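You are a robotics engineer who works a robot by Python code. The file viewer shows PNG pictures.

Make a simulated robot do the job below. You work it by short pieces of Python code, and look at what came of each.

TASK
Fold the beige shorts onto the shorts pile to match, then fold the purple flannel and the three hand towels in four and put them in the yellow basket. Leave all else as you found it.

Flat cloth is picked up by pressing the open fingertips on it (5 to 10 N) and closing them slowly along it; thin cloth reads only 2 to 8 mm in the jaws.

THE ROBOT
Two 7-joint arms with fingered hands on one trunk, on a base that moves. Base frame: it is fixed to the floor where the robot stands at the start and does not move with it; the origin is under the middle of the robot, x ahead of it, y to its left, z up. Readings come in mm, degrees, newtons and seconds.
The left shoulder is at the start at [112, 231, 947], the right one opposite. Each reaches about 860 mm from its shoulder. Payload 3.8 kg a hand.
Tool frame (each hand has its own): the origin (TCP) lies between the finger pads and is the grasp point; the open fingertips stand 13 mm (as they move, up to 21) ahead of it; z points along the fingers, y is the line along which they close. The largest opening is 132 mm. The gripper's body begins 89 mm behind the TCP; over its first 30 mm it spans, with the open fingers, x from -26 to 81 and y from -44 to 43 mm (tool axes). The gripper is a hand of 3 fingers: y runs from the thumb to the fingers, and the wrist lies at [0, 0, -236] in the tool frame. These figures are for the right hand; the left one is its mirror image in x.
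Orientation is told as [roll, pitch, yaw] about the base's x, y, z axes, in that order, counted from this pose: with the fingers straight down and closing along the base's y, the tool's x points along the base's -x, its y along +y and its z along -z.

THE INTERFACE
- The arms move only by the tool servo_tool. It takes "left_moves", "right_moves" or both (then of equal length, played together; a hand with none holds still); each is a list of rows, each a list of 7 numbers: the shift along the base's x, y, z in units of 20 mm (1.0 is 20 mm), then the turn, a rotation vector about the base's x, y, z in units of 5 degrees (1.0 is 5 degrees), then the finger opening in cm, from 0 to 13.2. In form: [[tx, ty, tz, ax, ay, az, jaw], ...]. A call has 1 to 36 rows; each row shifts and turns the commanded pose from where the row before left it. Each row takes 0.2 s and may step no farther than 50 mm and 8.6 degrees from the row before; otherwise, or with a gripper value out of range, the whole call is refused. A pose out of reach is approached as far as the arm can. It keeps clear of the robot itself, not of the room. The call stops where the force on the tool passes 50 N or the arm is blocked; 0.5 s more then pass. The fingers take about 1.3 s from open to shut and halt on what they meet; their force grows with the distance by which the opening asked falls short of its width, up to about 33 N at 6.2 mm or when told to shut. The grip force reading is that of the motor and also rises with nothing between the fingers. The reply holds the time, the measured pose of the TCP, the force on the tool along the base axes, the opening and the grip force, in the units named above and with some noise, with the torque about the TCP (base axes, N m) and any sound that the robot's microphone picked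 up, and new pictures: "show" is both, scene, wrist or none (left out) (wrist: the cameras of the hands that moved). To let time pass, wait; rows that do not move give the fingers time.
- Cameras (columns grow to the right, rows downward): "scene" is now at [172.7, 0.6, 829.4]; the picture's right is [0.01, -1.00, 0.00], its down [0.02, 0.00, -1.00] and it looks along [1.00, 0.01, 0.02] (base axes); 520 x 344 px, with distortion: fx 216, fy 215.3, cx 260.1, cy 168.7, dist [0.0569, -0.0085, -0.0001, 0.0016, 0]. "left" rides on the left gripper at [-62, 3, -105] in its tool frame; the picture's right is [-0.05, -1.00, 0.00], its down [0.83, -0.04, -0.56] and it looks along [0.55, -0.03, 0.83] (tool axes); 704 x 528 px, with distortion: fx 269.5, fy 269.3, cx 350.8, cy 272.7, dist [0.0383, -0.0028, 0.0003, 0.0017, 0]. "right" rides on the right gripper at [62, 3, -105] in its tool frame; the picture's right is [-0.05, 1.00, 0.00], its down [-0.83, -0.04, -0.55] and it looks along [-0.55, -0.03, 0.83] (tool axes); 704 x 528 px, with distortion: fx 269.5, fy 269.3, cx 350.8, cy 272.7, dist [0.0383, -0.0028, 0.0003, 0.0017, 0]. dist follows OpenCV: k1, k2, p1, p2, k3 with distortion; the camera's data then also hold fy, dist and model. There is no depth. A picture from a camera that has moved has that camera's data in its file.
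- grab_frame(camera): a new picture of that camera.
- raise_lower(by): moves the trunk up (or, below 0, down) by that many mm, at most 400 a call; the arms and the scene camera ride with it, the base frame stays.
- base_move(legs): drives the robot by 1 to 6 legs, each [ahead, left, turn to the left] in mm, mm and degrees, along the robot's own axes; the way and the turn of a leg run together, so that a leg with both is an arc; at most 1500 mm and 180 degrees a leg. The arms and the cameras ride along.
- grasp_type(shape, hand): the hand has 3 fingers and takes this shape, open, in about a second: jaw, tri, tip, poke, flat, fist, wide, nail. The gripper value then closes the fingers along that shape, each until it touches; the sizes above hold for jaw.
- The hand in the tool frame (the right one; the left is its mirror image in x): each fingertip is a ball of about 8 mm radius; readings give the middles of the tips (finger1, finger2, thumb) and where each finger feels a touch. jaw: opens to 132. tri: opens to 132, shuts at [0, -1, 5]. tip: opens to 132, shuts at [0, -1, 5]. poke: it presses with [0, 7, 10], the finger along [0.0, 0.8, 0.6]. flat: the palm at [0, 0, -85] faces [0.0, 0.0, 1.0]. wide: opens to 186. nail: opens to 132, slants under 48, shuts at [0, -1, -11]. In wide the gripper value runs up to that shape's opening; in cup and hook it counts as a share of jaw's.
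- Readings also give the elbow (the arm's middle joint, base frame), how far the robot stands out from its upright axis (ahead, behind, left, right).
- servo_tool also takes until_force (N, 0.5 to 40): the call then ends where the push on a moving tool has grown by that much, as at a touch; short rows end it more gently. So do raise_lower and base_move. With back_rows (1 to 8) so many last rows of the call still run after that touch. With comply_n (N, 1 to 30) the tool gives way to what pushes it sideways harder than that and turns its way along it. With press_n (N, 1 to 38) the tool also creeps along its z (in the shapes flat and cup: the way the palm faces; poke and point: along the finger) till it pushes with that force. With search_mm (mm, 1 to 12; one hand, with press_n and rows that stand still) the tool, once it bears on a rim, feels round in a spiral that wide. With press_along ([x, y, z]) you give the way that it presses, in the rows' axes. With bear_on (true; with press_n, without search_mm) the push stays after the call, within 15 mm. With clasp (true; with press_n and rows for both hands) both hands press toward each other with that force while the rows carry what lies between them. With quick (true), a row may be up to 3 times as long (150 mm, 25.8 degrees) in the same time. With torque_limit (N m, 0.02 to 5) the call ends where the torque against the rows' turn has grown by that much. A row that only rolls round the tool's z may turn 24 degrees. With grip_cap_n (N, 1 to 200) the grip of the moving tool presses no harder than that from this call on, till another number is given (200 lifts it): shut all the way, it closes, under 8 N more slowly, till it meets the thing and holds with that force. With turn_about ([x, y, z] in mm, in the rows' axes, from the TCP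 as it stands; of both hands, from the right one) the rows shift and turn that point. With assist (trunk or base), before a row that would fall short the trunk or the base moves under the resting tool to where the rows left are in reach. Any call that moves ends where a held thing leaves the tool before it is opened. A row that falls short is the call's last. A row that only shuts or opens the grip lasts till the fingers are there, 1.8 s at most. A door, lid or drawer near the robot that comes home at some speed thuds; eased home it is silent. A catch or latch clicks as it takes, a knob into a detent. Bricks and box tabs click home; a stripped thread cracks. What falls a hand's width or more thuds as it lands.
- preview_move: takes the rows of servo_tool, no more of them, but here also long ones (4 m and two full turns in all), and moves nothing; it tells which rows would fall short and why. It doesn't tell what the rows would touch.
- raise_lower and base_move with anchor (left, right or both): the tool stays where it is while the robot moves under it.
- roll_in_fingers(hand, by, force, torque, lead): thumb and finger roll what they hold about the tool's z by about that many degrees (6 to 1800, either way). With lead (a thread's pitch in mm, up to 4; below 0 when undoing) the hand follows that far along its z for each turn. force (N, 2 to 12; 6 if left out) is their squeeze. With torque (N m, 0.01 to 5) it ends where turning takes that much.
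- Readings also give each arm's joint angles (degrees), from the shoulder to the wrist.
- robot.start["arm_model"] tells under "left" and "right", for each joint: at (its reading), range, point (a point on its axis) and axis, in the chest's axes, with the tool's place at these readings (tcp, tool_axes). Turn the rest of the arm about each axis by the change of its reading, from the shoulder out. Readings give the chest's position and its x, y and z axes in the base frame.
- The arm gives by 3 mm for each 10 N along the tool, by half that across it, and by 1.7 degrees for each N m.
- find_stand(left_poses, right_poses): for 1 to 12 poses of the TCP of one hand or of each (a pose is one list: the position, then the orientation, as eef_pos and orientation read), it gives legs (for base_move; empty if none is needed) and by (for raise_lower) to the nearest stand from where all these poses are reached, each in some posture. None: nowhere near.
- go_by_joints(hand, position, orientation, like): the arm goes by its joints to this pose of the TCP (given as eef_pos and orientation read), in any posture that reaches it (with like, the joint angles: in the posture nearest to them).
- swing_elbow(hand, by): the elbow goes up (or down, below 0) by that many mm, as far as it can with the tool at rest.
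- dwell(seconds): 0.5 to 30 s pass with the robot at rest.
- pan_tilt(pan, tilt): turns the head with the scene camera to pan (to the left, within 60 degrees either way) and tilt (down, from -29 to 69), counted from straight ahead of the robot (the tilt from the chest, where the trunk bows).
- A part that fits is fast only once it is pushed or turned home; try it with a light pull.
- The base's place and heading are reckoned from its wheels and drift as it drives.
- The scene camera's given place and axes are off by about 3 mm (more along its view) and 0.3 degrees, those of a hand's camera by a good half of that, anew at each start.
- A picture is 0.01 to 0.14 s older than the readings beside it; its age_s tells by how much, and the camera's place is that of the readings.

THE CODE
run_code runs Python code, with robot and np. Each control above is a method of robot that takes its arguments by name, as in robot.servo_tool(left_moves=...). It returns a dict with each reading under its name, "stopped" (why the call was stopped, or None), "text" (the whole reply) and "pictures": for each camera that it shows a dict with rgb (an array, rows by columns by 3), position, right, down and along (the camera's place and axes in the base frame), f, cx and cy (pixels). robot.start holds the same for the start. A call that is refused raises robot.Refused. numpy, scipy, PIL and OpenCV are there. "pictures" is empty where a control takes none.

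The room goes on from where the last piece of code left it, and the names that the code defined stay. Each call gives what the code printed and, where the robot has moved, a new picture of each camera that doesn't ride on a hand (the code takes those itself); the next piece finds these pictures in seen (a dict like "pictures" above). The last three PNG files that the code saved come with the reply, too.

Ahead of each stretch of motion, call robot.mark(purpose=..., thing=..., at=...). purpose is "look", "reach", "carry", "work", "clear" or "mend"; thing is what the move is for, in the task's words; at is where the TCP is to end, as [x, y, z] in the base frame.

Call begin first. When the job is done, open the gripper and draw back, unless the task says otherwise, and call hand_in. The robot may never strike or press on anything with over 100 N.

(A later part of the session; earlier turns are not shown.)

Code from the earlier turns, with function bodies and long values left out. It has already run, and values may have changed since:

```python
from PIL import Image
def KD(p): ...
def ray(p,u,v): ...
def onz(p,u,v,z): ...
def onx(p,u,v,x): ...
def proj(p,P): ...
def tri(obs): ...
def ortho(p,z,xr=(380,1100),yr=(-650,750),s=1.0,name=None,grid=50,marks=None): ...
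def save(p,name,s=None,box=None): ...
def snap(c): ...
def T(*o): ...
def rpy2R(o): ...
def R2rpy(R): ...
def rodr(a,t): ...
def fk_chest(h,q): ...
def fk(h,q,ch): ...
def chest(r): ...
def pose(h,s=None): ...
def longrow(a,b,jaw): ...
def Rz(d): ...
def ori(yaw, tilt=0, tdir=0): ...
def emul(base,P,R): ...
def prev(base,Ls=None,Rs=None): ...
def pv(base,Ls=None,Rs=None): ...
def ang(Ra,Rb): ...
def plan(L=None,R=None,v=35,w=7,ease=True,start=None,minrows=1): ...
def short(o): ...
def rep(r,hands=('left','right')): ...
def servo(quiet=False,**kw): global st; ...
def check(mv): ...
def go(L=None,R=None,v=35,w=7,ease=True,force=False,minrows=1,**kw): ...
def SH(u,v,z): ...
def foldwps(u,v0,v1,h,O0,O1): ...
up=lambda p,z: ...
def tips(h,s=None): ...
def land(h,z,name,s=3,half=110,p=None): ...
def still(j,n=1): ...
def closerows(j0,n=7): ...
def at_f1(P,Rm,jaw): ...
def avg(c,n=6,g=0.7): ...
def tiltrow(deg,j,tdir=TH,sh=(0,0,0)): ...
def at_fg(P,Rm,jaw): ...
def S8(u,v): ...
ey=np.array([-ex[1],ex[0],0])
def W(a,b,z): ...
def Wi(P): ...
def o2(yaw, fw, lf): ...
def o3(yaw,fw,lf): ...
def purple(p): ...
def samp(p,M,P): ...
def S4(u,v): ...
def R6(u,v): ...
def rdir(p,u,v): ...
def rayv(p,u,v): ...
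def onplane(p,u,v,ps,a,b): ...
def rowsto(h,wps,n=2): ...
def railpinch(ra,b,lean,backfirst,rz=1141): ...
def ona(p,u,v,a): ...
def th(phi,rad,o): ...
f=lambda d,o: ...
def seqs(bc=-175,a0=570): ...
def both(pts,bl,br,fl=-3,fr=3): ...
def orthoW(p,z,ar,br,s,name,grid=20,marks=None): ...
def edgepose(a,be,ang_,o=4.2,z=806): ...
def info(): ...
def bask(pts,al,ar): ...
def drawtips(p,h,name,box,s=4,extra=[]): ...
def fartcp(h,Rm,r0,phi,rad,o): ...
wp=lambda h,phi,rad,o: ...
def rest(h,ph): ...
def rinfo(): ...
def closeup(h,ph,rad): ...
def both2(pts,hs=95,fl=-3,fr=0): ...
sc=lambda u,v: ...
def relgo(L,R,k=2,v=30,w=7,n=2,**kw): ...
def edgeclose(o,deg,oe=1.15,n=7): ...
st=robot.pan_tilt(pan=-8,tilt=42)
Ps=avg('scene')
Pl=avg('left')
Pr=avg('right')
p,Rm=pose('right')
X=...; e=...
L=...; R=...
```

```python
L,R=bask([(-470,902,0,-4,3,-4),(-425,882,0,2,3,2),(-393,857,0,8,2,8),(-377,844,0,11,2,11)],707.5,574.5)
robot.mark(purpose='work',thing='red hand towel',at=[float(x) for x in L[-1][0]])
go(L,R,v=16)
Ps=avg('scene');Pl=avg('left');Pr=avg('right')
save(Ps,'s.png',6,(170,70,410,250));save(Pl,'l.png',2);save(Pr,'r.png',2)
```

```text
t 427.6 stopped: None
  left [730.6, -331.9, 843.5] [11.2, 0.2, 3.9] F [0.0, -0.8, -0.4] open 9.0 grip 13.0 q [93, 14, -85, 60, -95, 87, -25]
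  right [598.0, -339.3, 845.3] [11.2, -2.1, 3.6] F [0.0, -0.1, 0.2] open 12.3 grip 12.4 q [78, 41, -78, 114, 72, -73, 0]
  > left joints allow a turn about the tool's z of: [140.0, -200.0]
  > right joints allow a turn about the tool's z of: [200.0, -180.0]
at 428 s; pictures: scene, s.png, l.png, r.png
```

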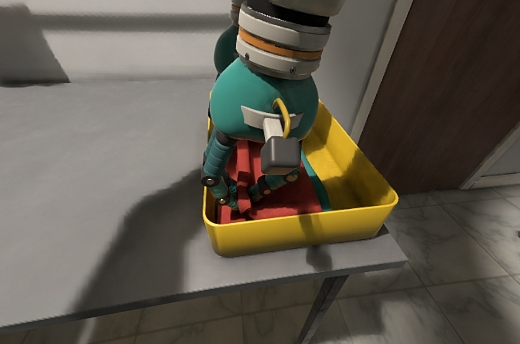

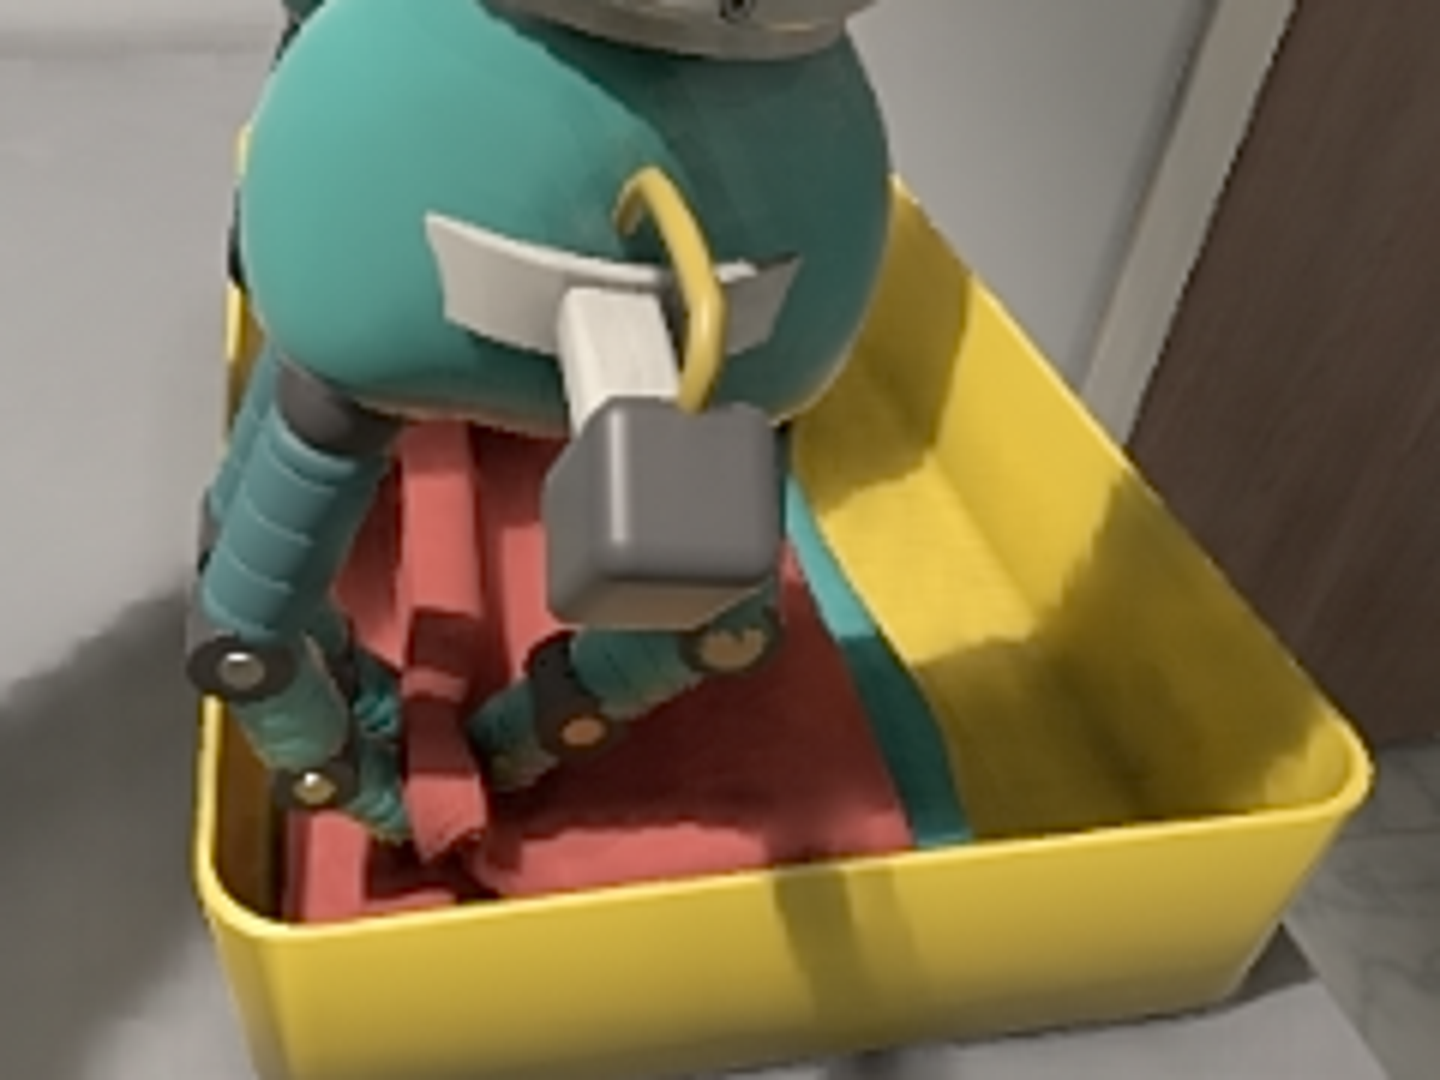

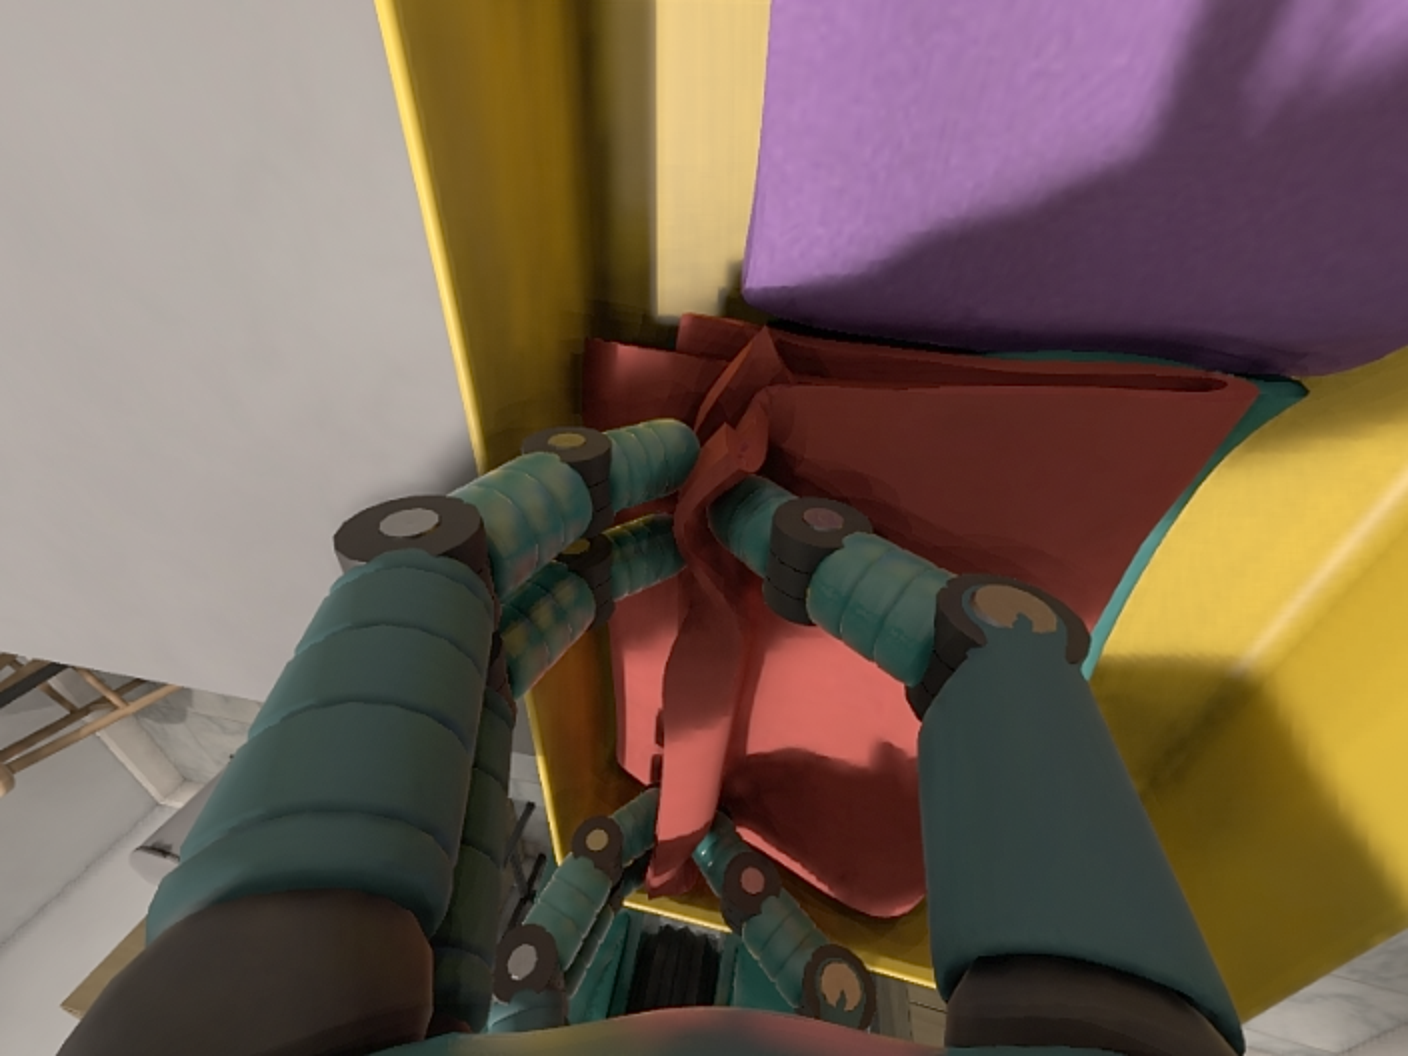

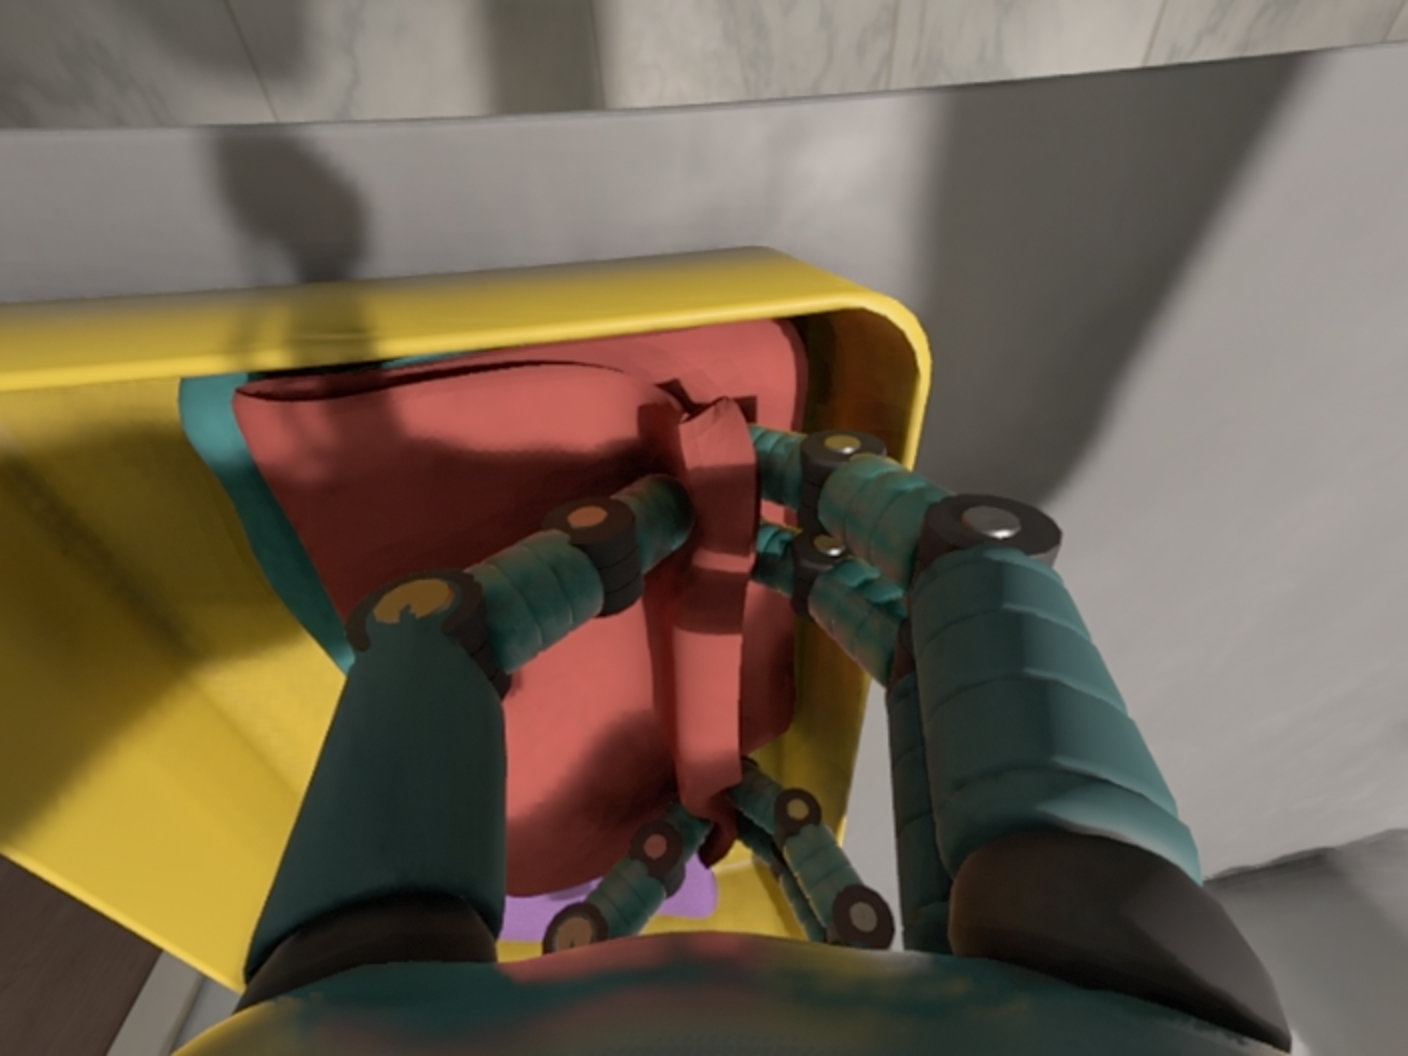

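```python
Ro=o2(0,0,11);Rr_=o2(0,2,11)
L=[(W(707.5,-377,850),Ro,2.8),(W(707.5,-370,868),Ro,3.6),(W(708,-366,910),o2(0,2,4),4.0),(W(720,-385,970),o2(-8,6,-5),4.5)]
R=[(W(574.5,-377,850),Rr_,2.8),(W(574.5,-370,868),Rr_,3.6),(W(575,-368,910),o2(0,6,6),4.0),(W(585,-420,970),o2(12,14,0),4.5)]
robot.mark(purpose='clear',thing='red hand towel',at=[float(x) for x in L[-1][0]])
relgo(L,R,v=26)
Ps=avg('scene');Pl=avg('left');Pr=avg('right')
save(Ps,'s.png',6,(170,70,410,270));orthoW(Pl,815,(500,800),(-560,-300),3.6,'l.png');orthoW(Pr,815,(500,800),(-560,-300),3.6,'r.png')
```

```text
t 430.3 stopped: None
  left [742.1, -336.9, 969.9] [-4.1, -6.6, -4.1] F [0.5, -0.2, 0.1] open 42.4 grip 0.1 q [97, 30, -74, 80, -92, 83, -28]
  right [610.3, -381.5, 969.5] [-2.9, -13.3, 16.0] F [0.5, -1.0, 0.3] open 43.6 grip 0.1 q [94, 47, -74, 126, 79, -88, -3]
  > left joints allow a turn about the tool's z of: [140.0, -200.0]
  > right joints allow a turn about the tool's z of: [180.0, -170.0]
at 430 s; pictures: scene, s.png, l.png, r.png
```

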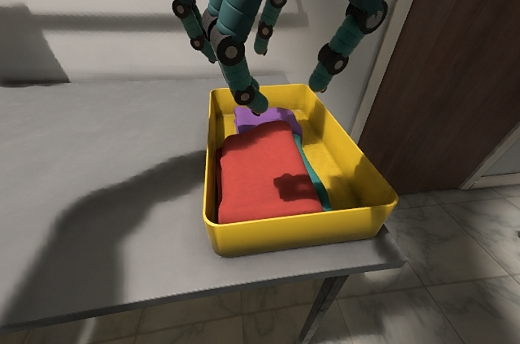

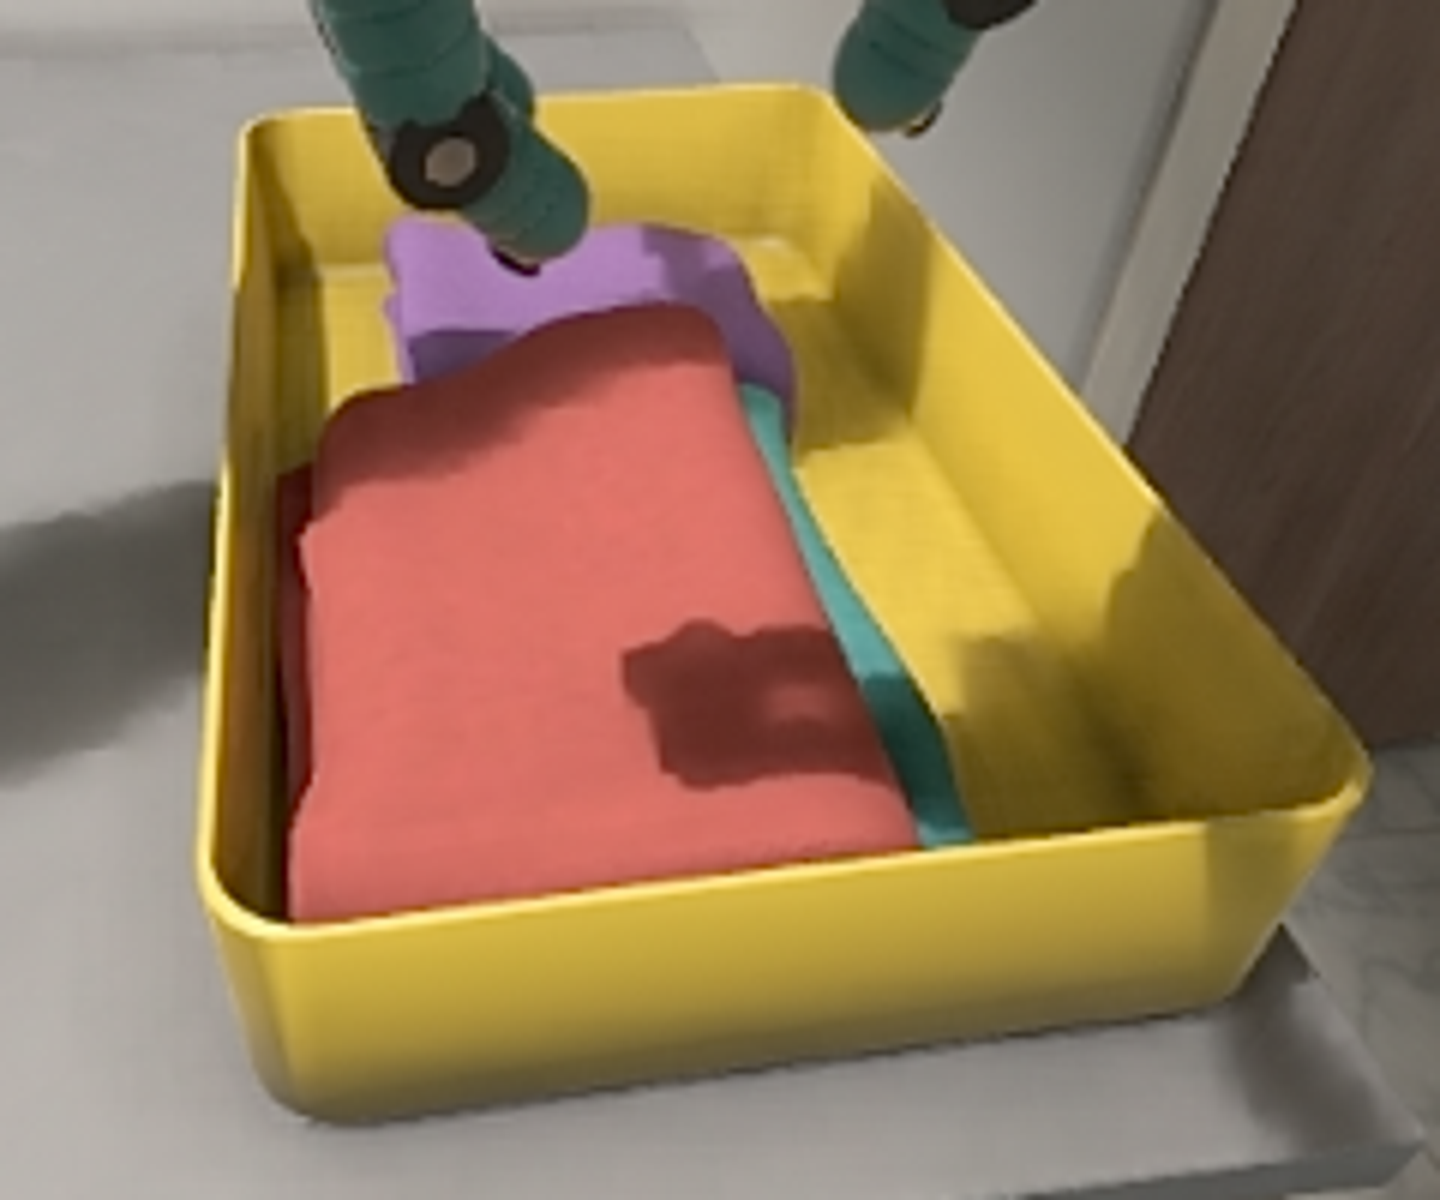

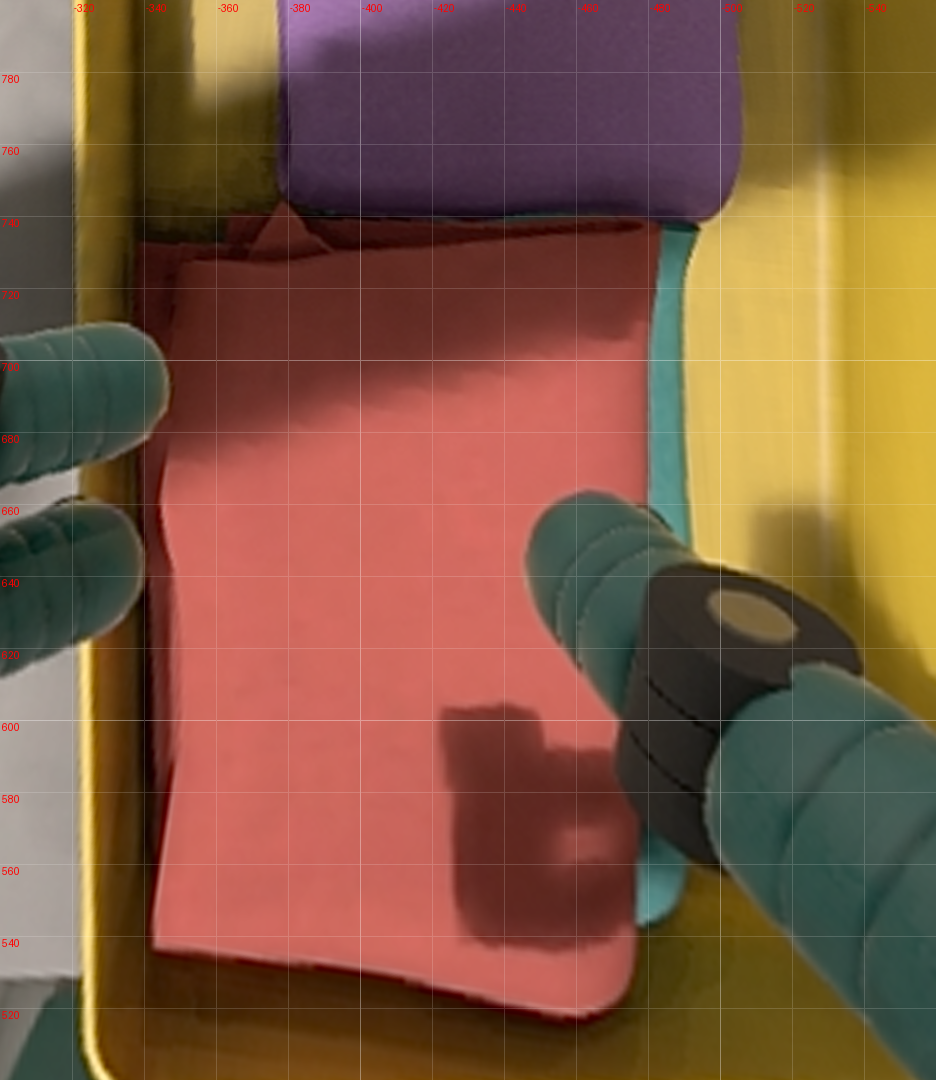

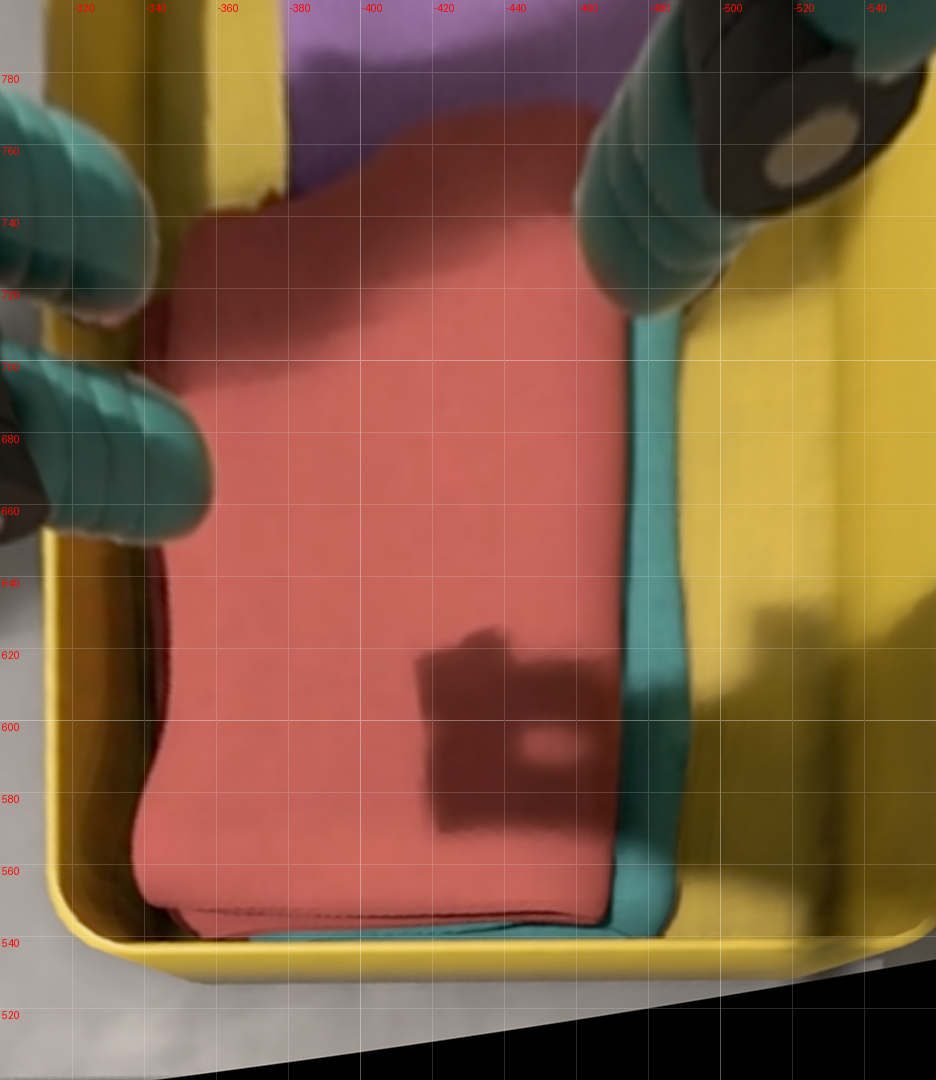

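```python
Pl=avg('left',16,0.5)
u,v=np.ravel(proj(Pl,W(738,-375,812)))[:2];print(u,v,Wi(Pl['position']))
im=Pl['rgb'][int(v)-35:int(v)+35,int(u)-55:int(u)+65].astype(float)
lo,hi=np.percentile(im[...,0],1),np.percentile(im[...,0],80)
g=np.clip((im[...,0]-lo)/(hi-lo),0,1)*255
Image.fromarray(g.astype(np.uint8)).resize((1440,840),Image.BICUBIC).save('l.png')
save(Pl,'l2.png',12,(int(u)-55,int(v)-35,int(u)+65,int(v)+35))
```

```text
325.77777428259566 170.30931039576697 [ 768.6 -380.4 1081.3]
at 430 s; pictures: l.png, l2.png
```

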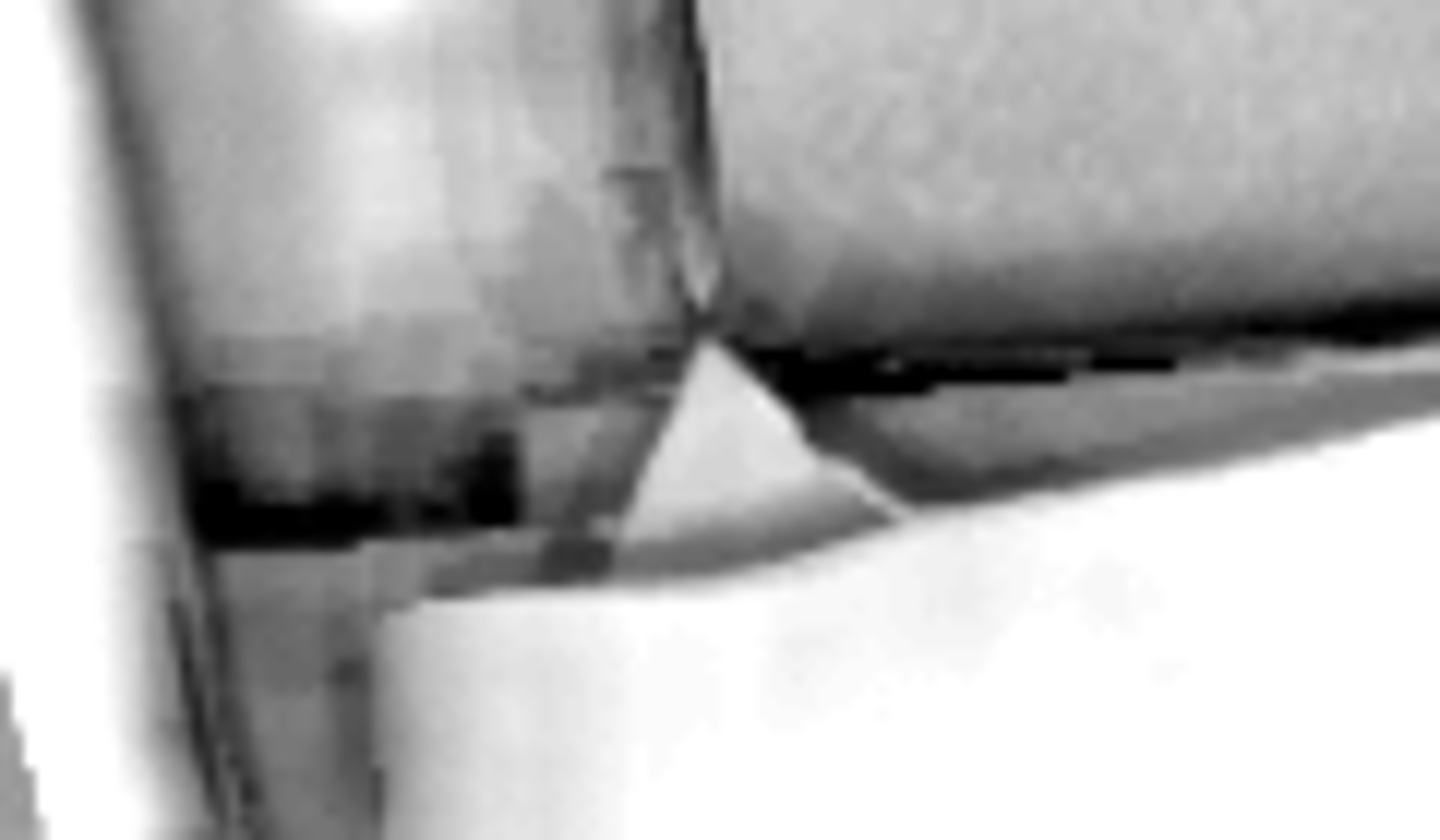

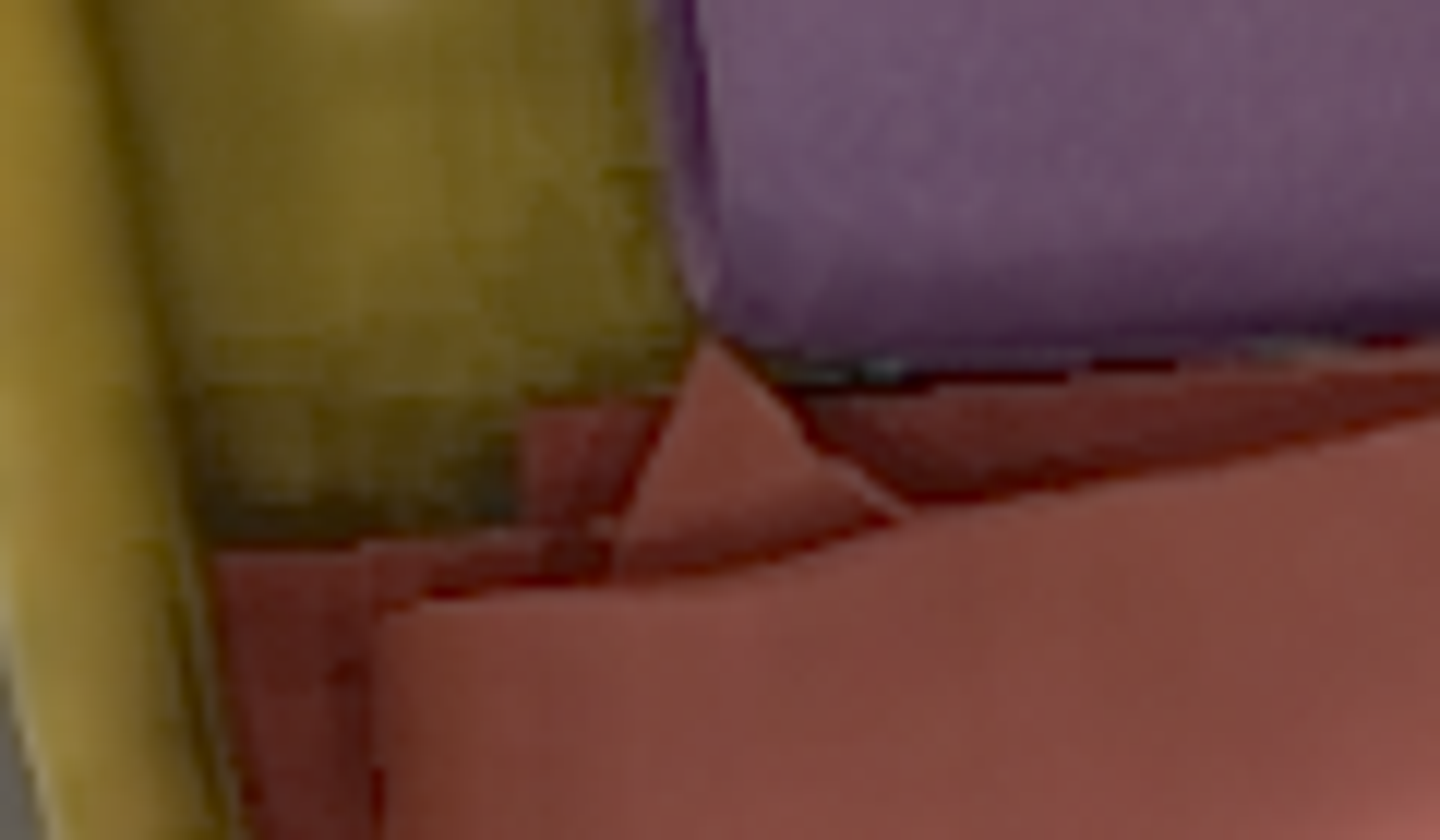

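```python
def seqW(bc,lean=34,lfl=0,lfr=6,bl=20):
    Ls=[];Rs=[]
    for a,b,z,f in [(900,bc-60,1100,25),(1040,bc,1188,lean),(1068,bc,1124,lean),(1050,bc,1168,lean),(985,bc,1190,38),(925,bc-15,1150,34),(897,bc-70,1090,28),(936,bl,1012,24),(854,bl,934,31),(744,bl,808,33)]:
        Ls.append((W(a,b+92,z),o2(-90,f,lfl if z>1080 else -3)));Rs.append((W(a,b-92,z),o2(90,f,lfr if z>1080 else 0)))
    Ls+= [(W(835,bl+120,890),o2(-38,12,-4)),(W(890,bl+105,797),o2(0,0,-5))];Rs+=[(W(735,bl,890),o2(42,14,-2)),(W(755,bl+105,797),o2(0,0,-5))]
    return Ls,Rs
for a0,b0 in [(362,130),(362,100),(362,160)]:
  for bl in (20,-10):
    P=W(a0,b0,0);print(a0,b0,bl,pv((P[0],P[1],4.0),*seqW(233,bl=bl))[:420])
```

```text
362 130 20 every row is in reach
362 130 -10 every row is in reach
362 100 20 every row is in reach
362 100 -10 every row is in reach
362 160 20 every row is in reach
362 160 -10 every row is in reach
at 430 s; pictures: scene
```

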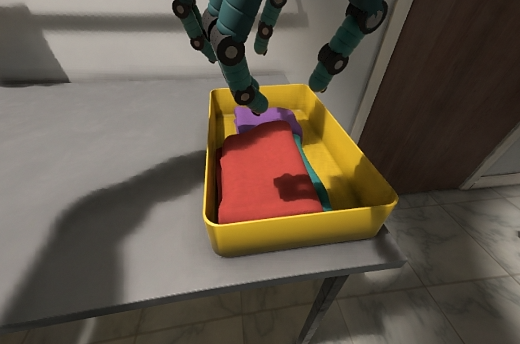

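```python
P=W(361,105,0);print(pv((P[0],P[1],4.0),*seqW(233,bl=-40))[:300])
x,y,hd=st['robot x, y, heading'] if 'robot x, y, heading' in st else (233.6,-345.2,4.0)
d=P[:2]-[x,y];c,s=np.cos(np.radians(hd)),np.sin(np.radians(hd));leg=[float(d[0]*c+d[1]*s),float(-d[0]*s+d[1]*c),0];print(leg)
robot.mark(purpose='reach',thing='white hand towel',at=[float(v) for v in pose('left')[0]+[d[0],d[1],0]])
st=robot.base_move(legs=[leg]);rep(st)
st=robot.pan_tilt(pan=10,tilt=12)
print([l for l in st['text'].split('\n') if l.startswith('robot x')])
for h in ('left','right'): print(Wi(pose(h)[0]))
Ps=avg('scene');Pl=avg('left');Pr=avg('right')
save(Ps,'s.png',2.6);save(Pr,'r.png',2)
```

```text
every row is in reach
[152.5938002993973, 463.7626001591563, 0]
t 434.7 stopped: None
  left [858.8, 131.0, 970.0] [-4.2, -6.6, -3.7] F [0.3, -0.1, -0.7] open 42.4 grip 0.0 q [97, 30, -74, 80, -92, 83, -28]
  right [726.8, 85.6, 968.5] [-2.9, -13.3, 16.2] F [-0.2, 0.3, 0.8] open 43.8 grip 0.1 q [94, 47, -74, 125, 79, -88, -3]
['robot x, y, heading: [351.0, 116.0, 4.1]']
[867.3  73.9 969.1]
[730.4  39.4 968.6]
at 436 s; pictures: scene, s.png, r.png
```

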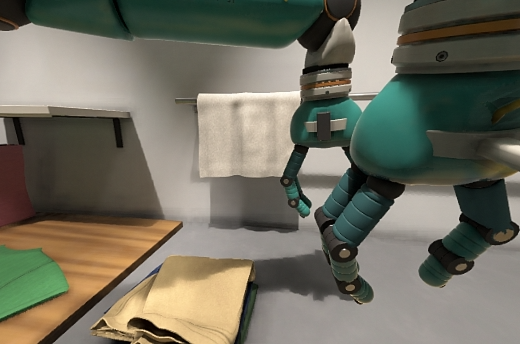

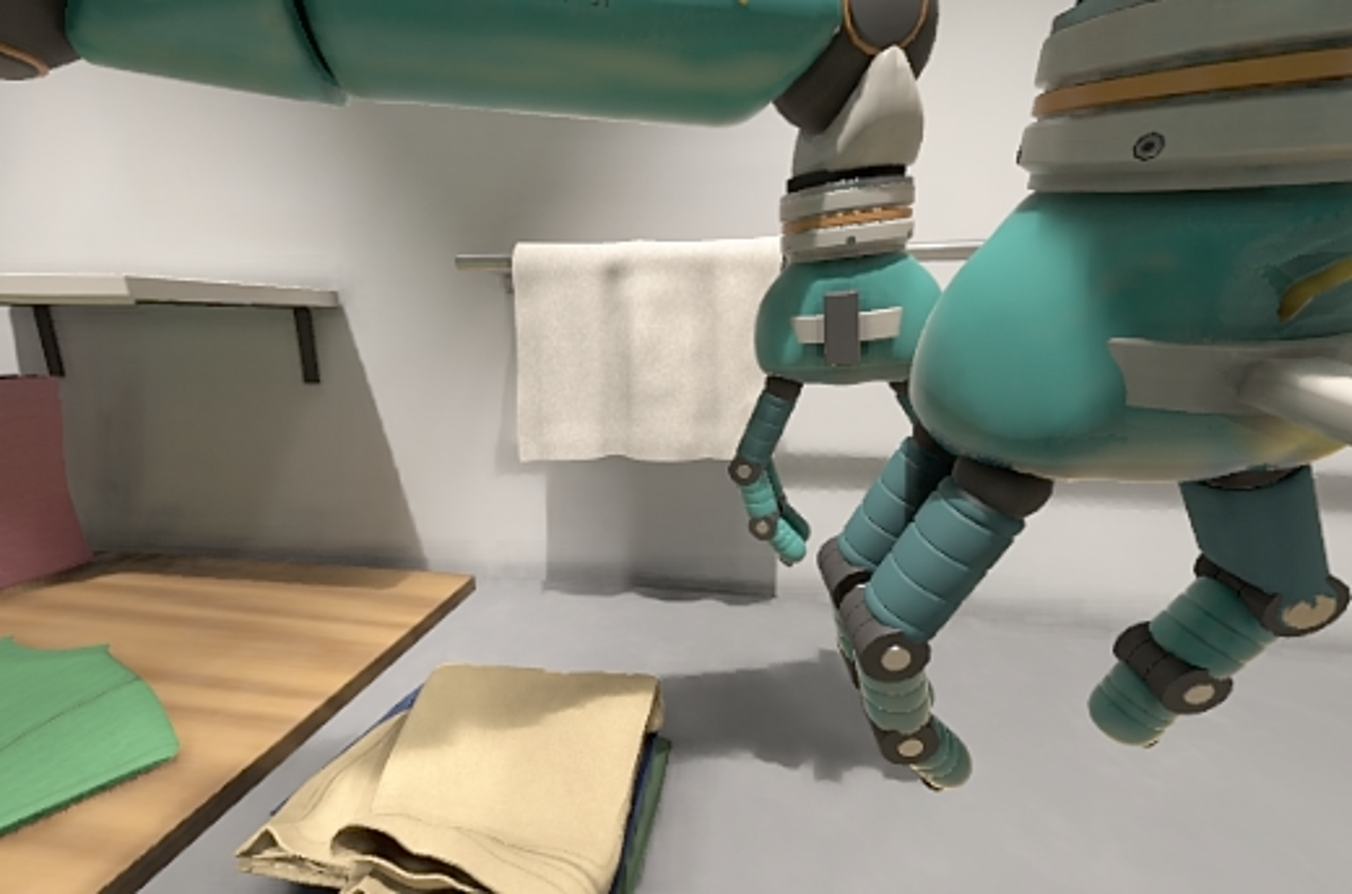

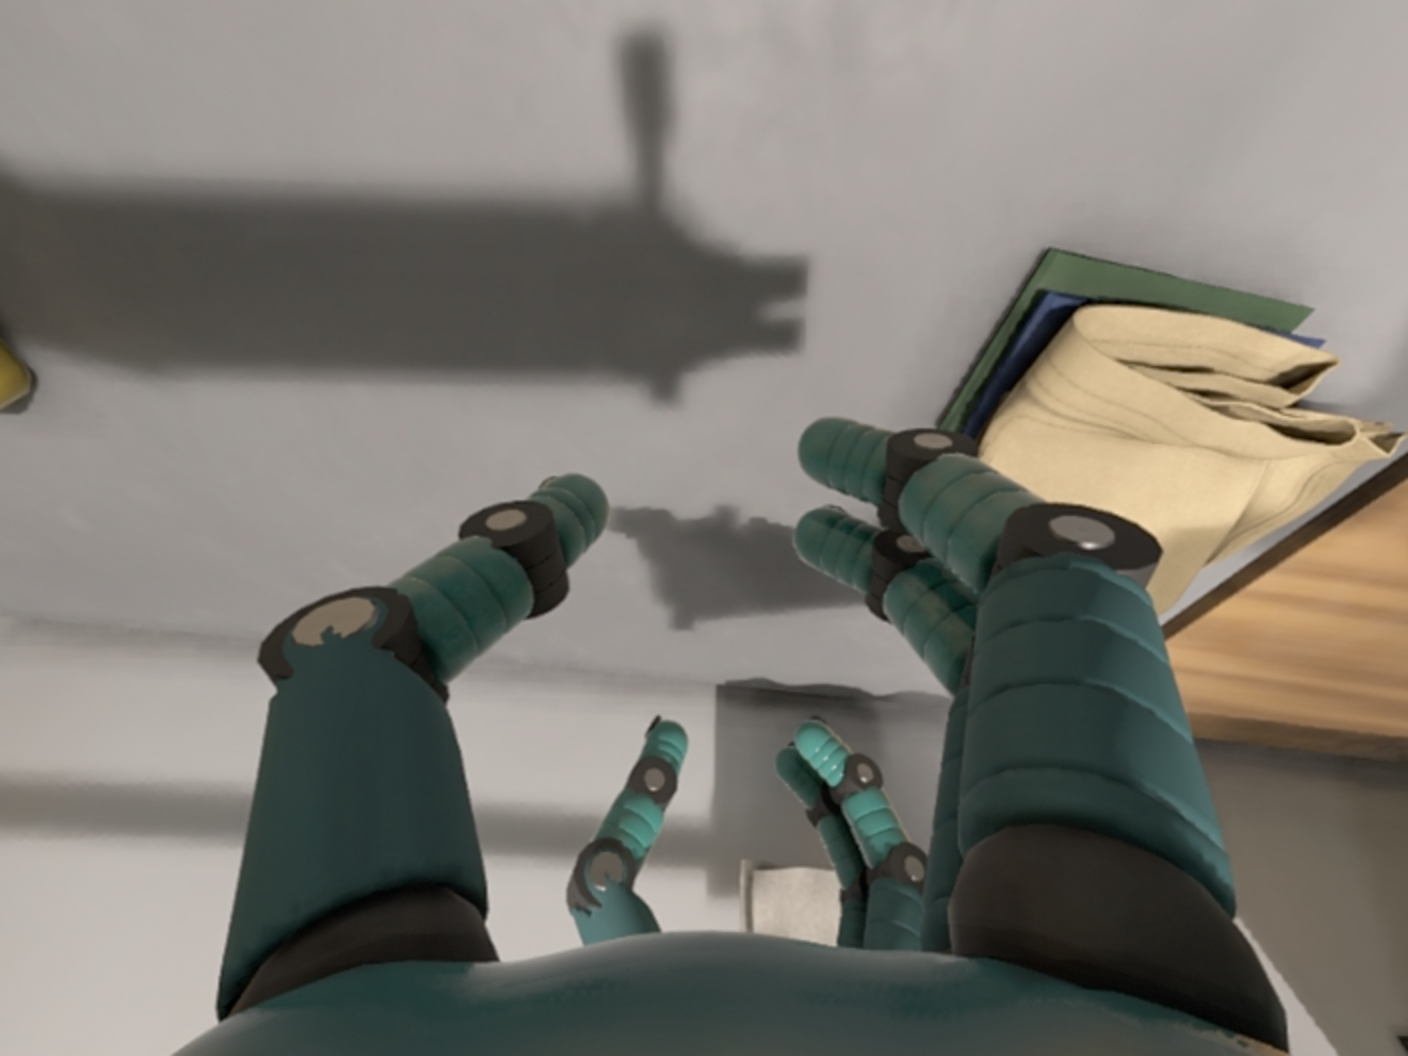

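```python
s2=lambda u,v:(u/2.6,v/2.6)
print('cam',Wi(Ps['position']))
print('rail',ona(Ps,*s2(457,262),1072),ona(Ps,*s2(950,250),1072))
print('towel TL',ona(Ps,*s2(516,243),1072),'BL',ona(Ps,*s2(520,461),1060))
sh=ona(Ps,*s2(340,298),1147);print('shelf wall corner',sh)
o=np.array(Ps['position']);d=rayv(Ps,*s2(128,290));print('shelf front corner',Wi(o+d*(sh[1]-o@ey)/(d@ey)))
print('right cam hem corner',ona(Pr,745/2,862/2,1085),ona(Pr,755/2,866/2,1060))
print([ (k,st[k]) for k in st if 'elbow' in k])
```

```text
cam [ 555.6  112.4 1088.8]
rail [1072.   423.  1141.2] [1072.   -14.5 1141.9]
towel TL [1072.   361.9 1157.4] BL [1060.   365.8  950.5]
shelf wall corner [1147.   616.4 1110.2]
shelf front corner [ 935.6  616.4 1107.2]
right cam hem corner [1085.   124.7  955.3] [1060.   126.1  963. ]
[('left_elbow', [683.4, 406.7, 1205.4]), ('right_elbow', [706.1, -213.1, 1217.4])]
at 436 s; pictures: none, as the robot has not moved
```

```python
RL=o2(-90,34,0);RR=o2(90,34,8);RM={'left':RL,'right':RR}
R0={'left':W(1072,331,1141),'right':W(1072,151,1141)}
Lh=[(W(920,190,1070),o2(-45,18,-3),5),(W(985,300,1165),o2(-82,31,0),5),(R0['left']-58*RL[:,2],RL,5)]
Rh=[(W(830,55,1060),o2(45,22,3),5),(W(970,120,1165),o2(82,31,7),5),(R0['right']-58*RR[:,2],RR,5)]
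mv=plan(Lh,Rh,v=38);print(len(mv['left_moves']),check(mv))
ex_=lambda h:[wp(h,56,33,5),wp(h,94,28,5),wp(h,100,18.3,5),wp(h,50,18,5)]+closeup(h,50,18)[2:]
print(check(plan(Lh+ex_('left'),Rh+ex_('right'),v=38)))
```

```text
16 every row is in reach
every row is in reach
at 436 s; pictures: scene
```

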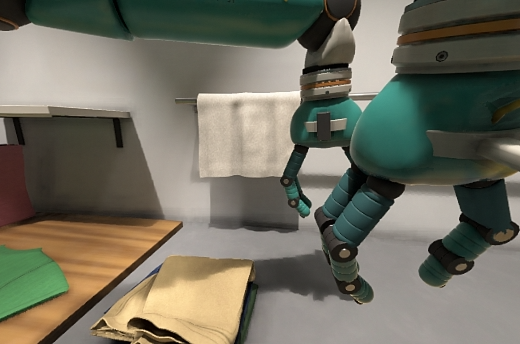

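```python
robot.mark(purpose='reach',thing='white hand towel',at=[float(x) for x in Lh[-1][0]])
go(Lh,Rh,v=38)
print([ (k,Wi(np.array(st[k]))) for k in st if 'elbow' in k])
Ps=avg('scene');Pl=avg('left');Pr=avg('right')
save(Ps,'s.png',6,(160,50,400,200));save(Pl,'l.png',2);save(Pr,'r.png',2)
```

```text
t 439.8 stopped: None
  left [1013.8, 398.2, 1188.9] [34.1, 0.2, -86.3] F [-0.5, 0.3, 0.4] open 48.2 grip 0.1 q [107, 55, -70, 66, -98, 78, -145]
  right [1027.5, 209.9, 1188.1] [-34.0, -7.5, 96.1] F [0.8, 0.9, 0.1] open 49.5 grip 0.1 q [117, 19, -70, 38, 80, -76, -134]
  > left joints allow a turn about the tool's z of: [20.0, -320.0]
  > right joints allow a turn about the tool's z of: [310.0, -30.0]
[('left_elbow', array([ 658.4,  472.3, 1294.1])), ('right_elbow', array([ 689.8,  -73.8, 1299.1]))]
at 440 s; pictures: scene, s.png, l.png, r.png
```

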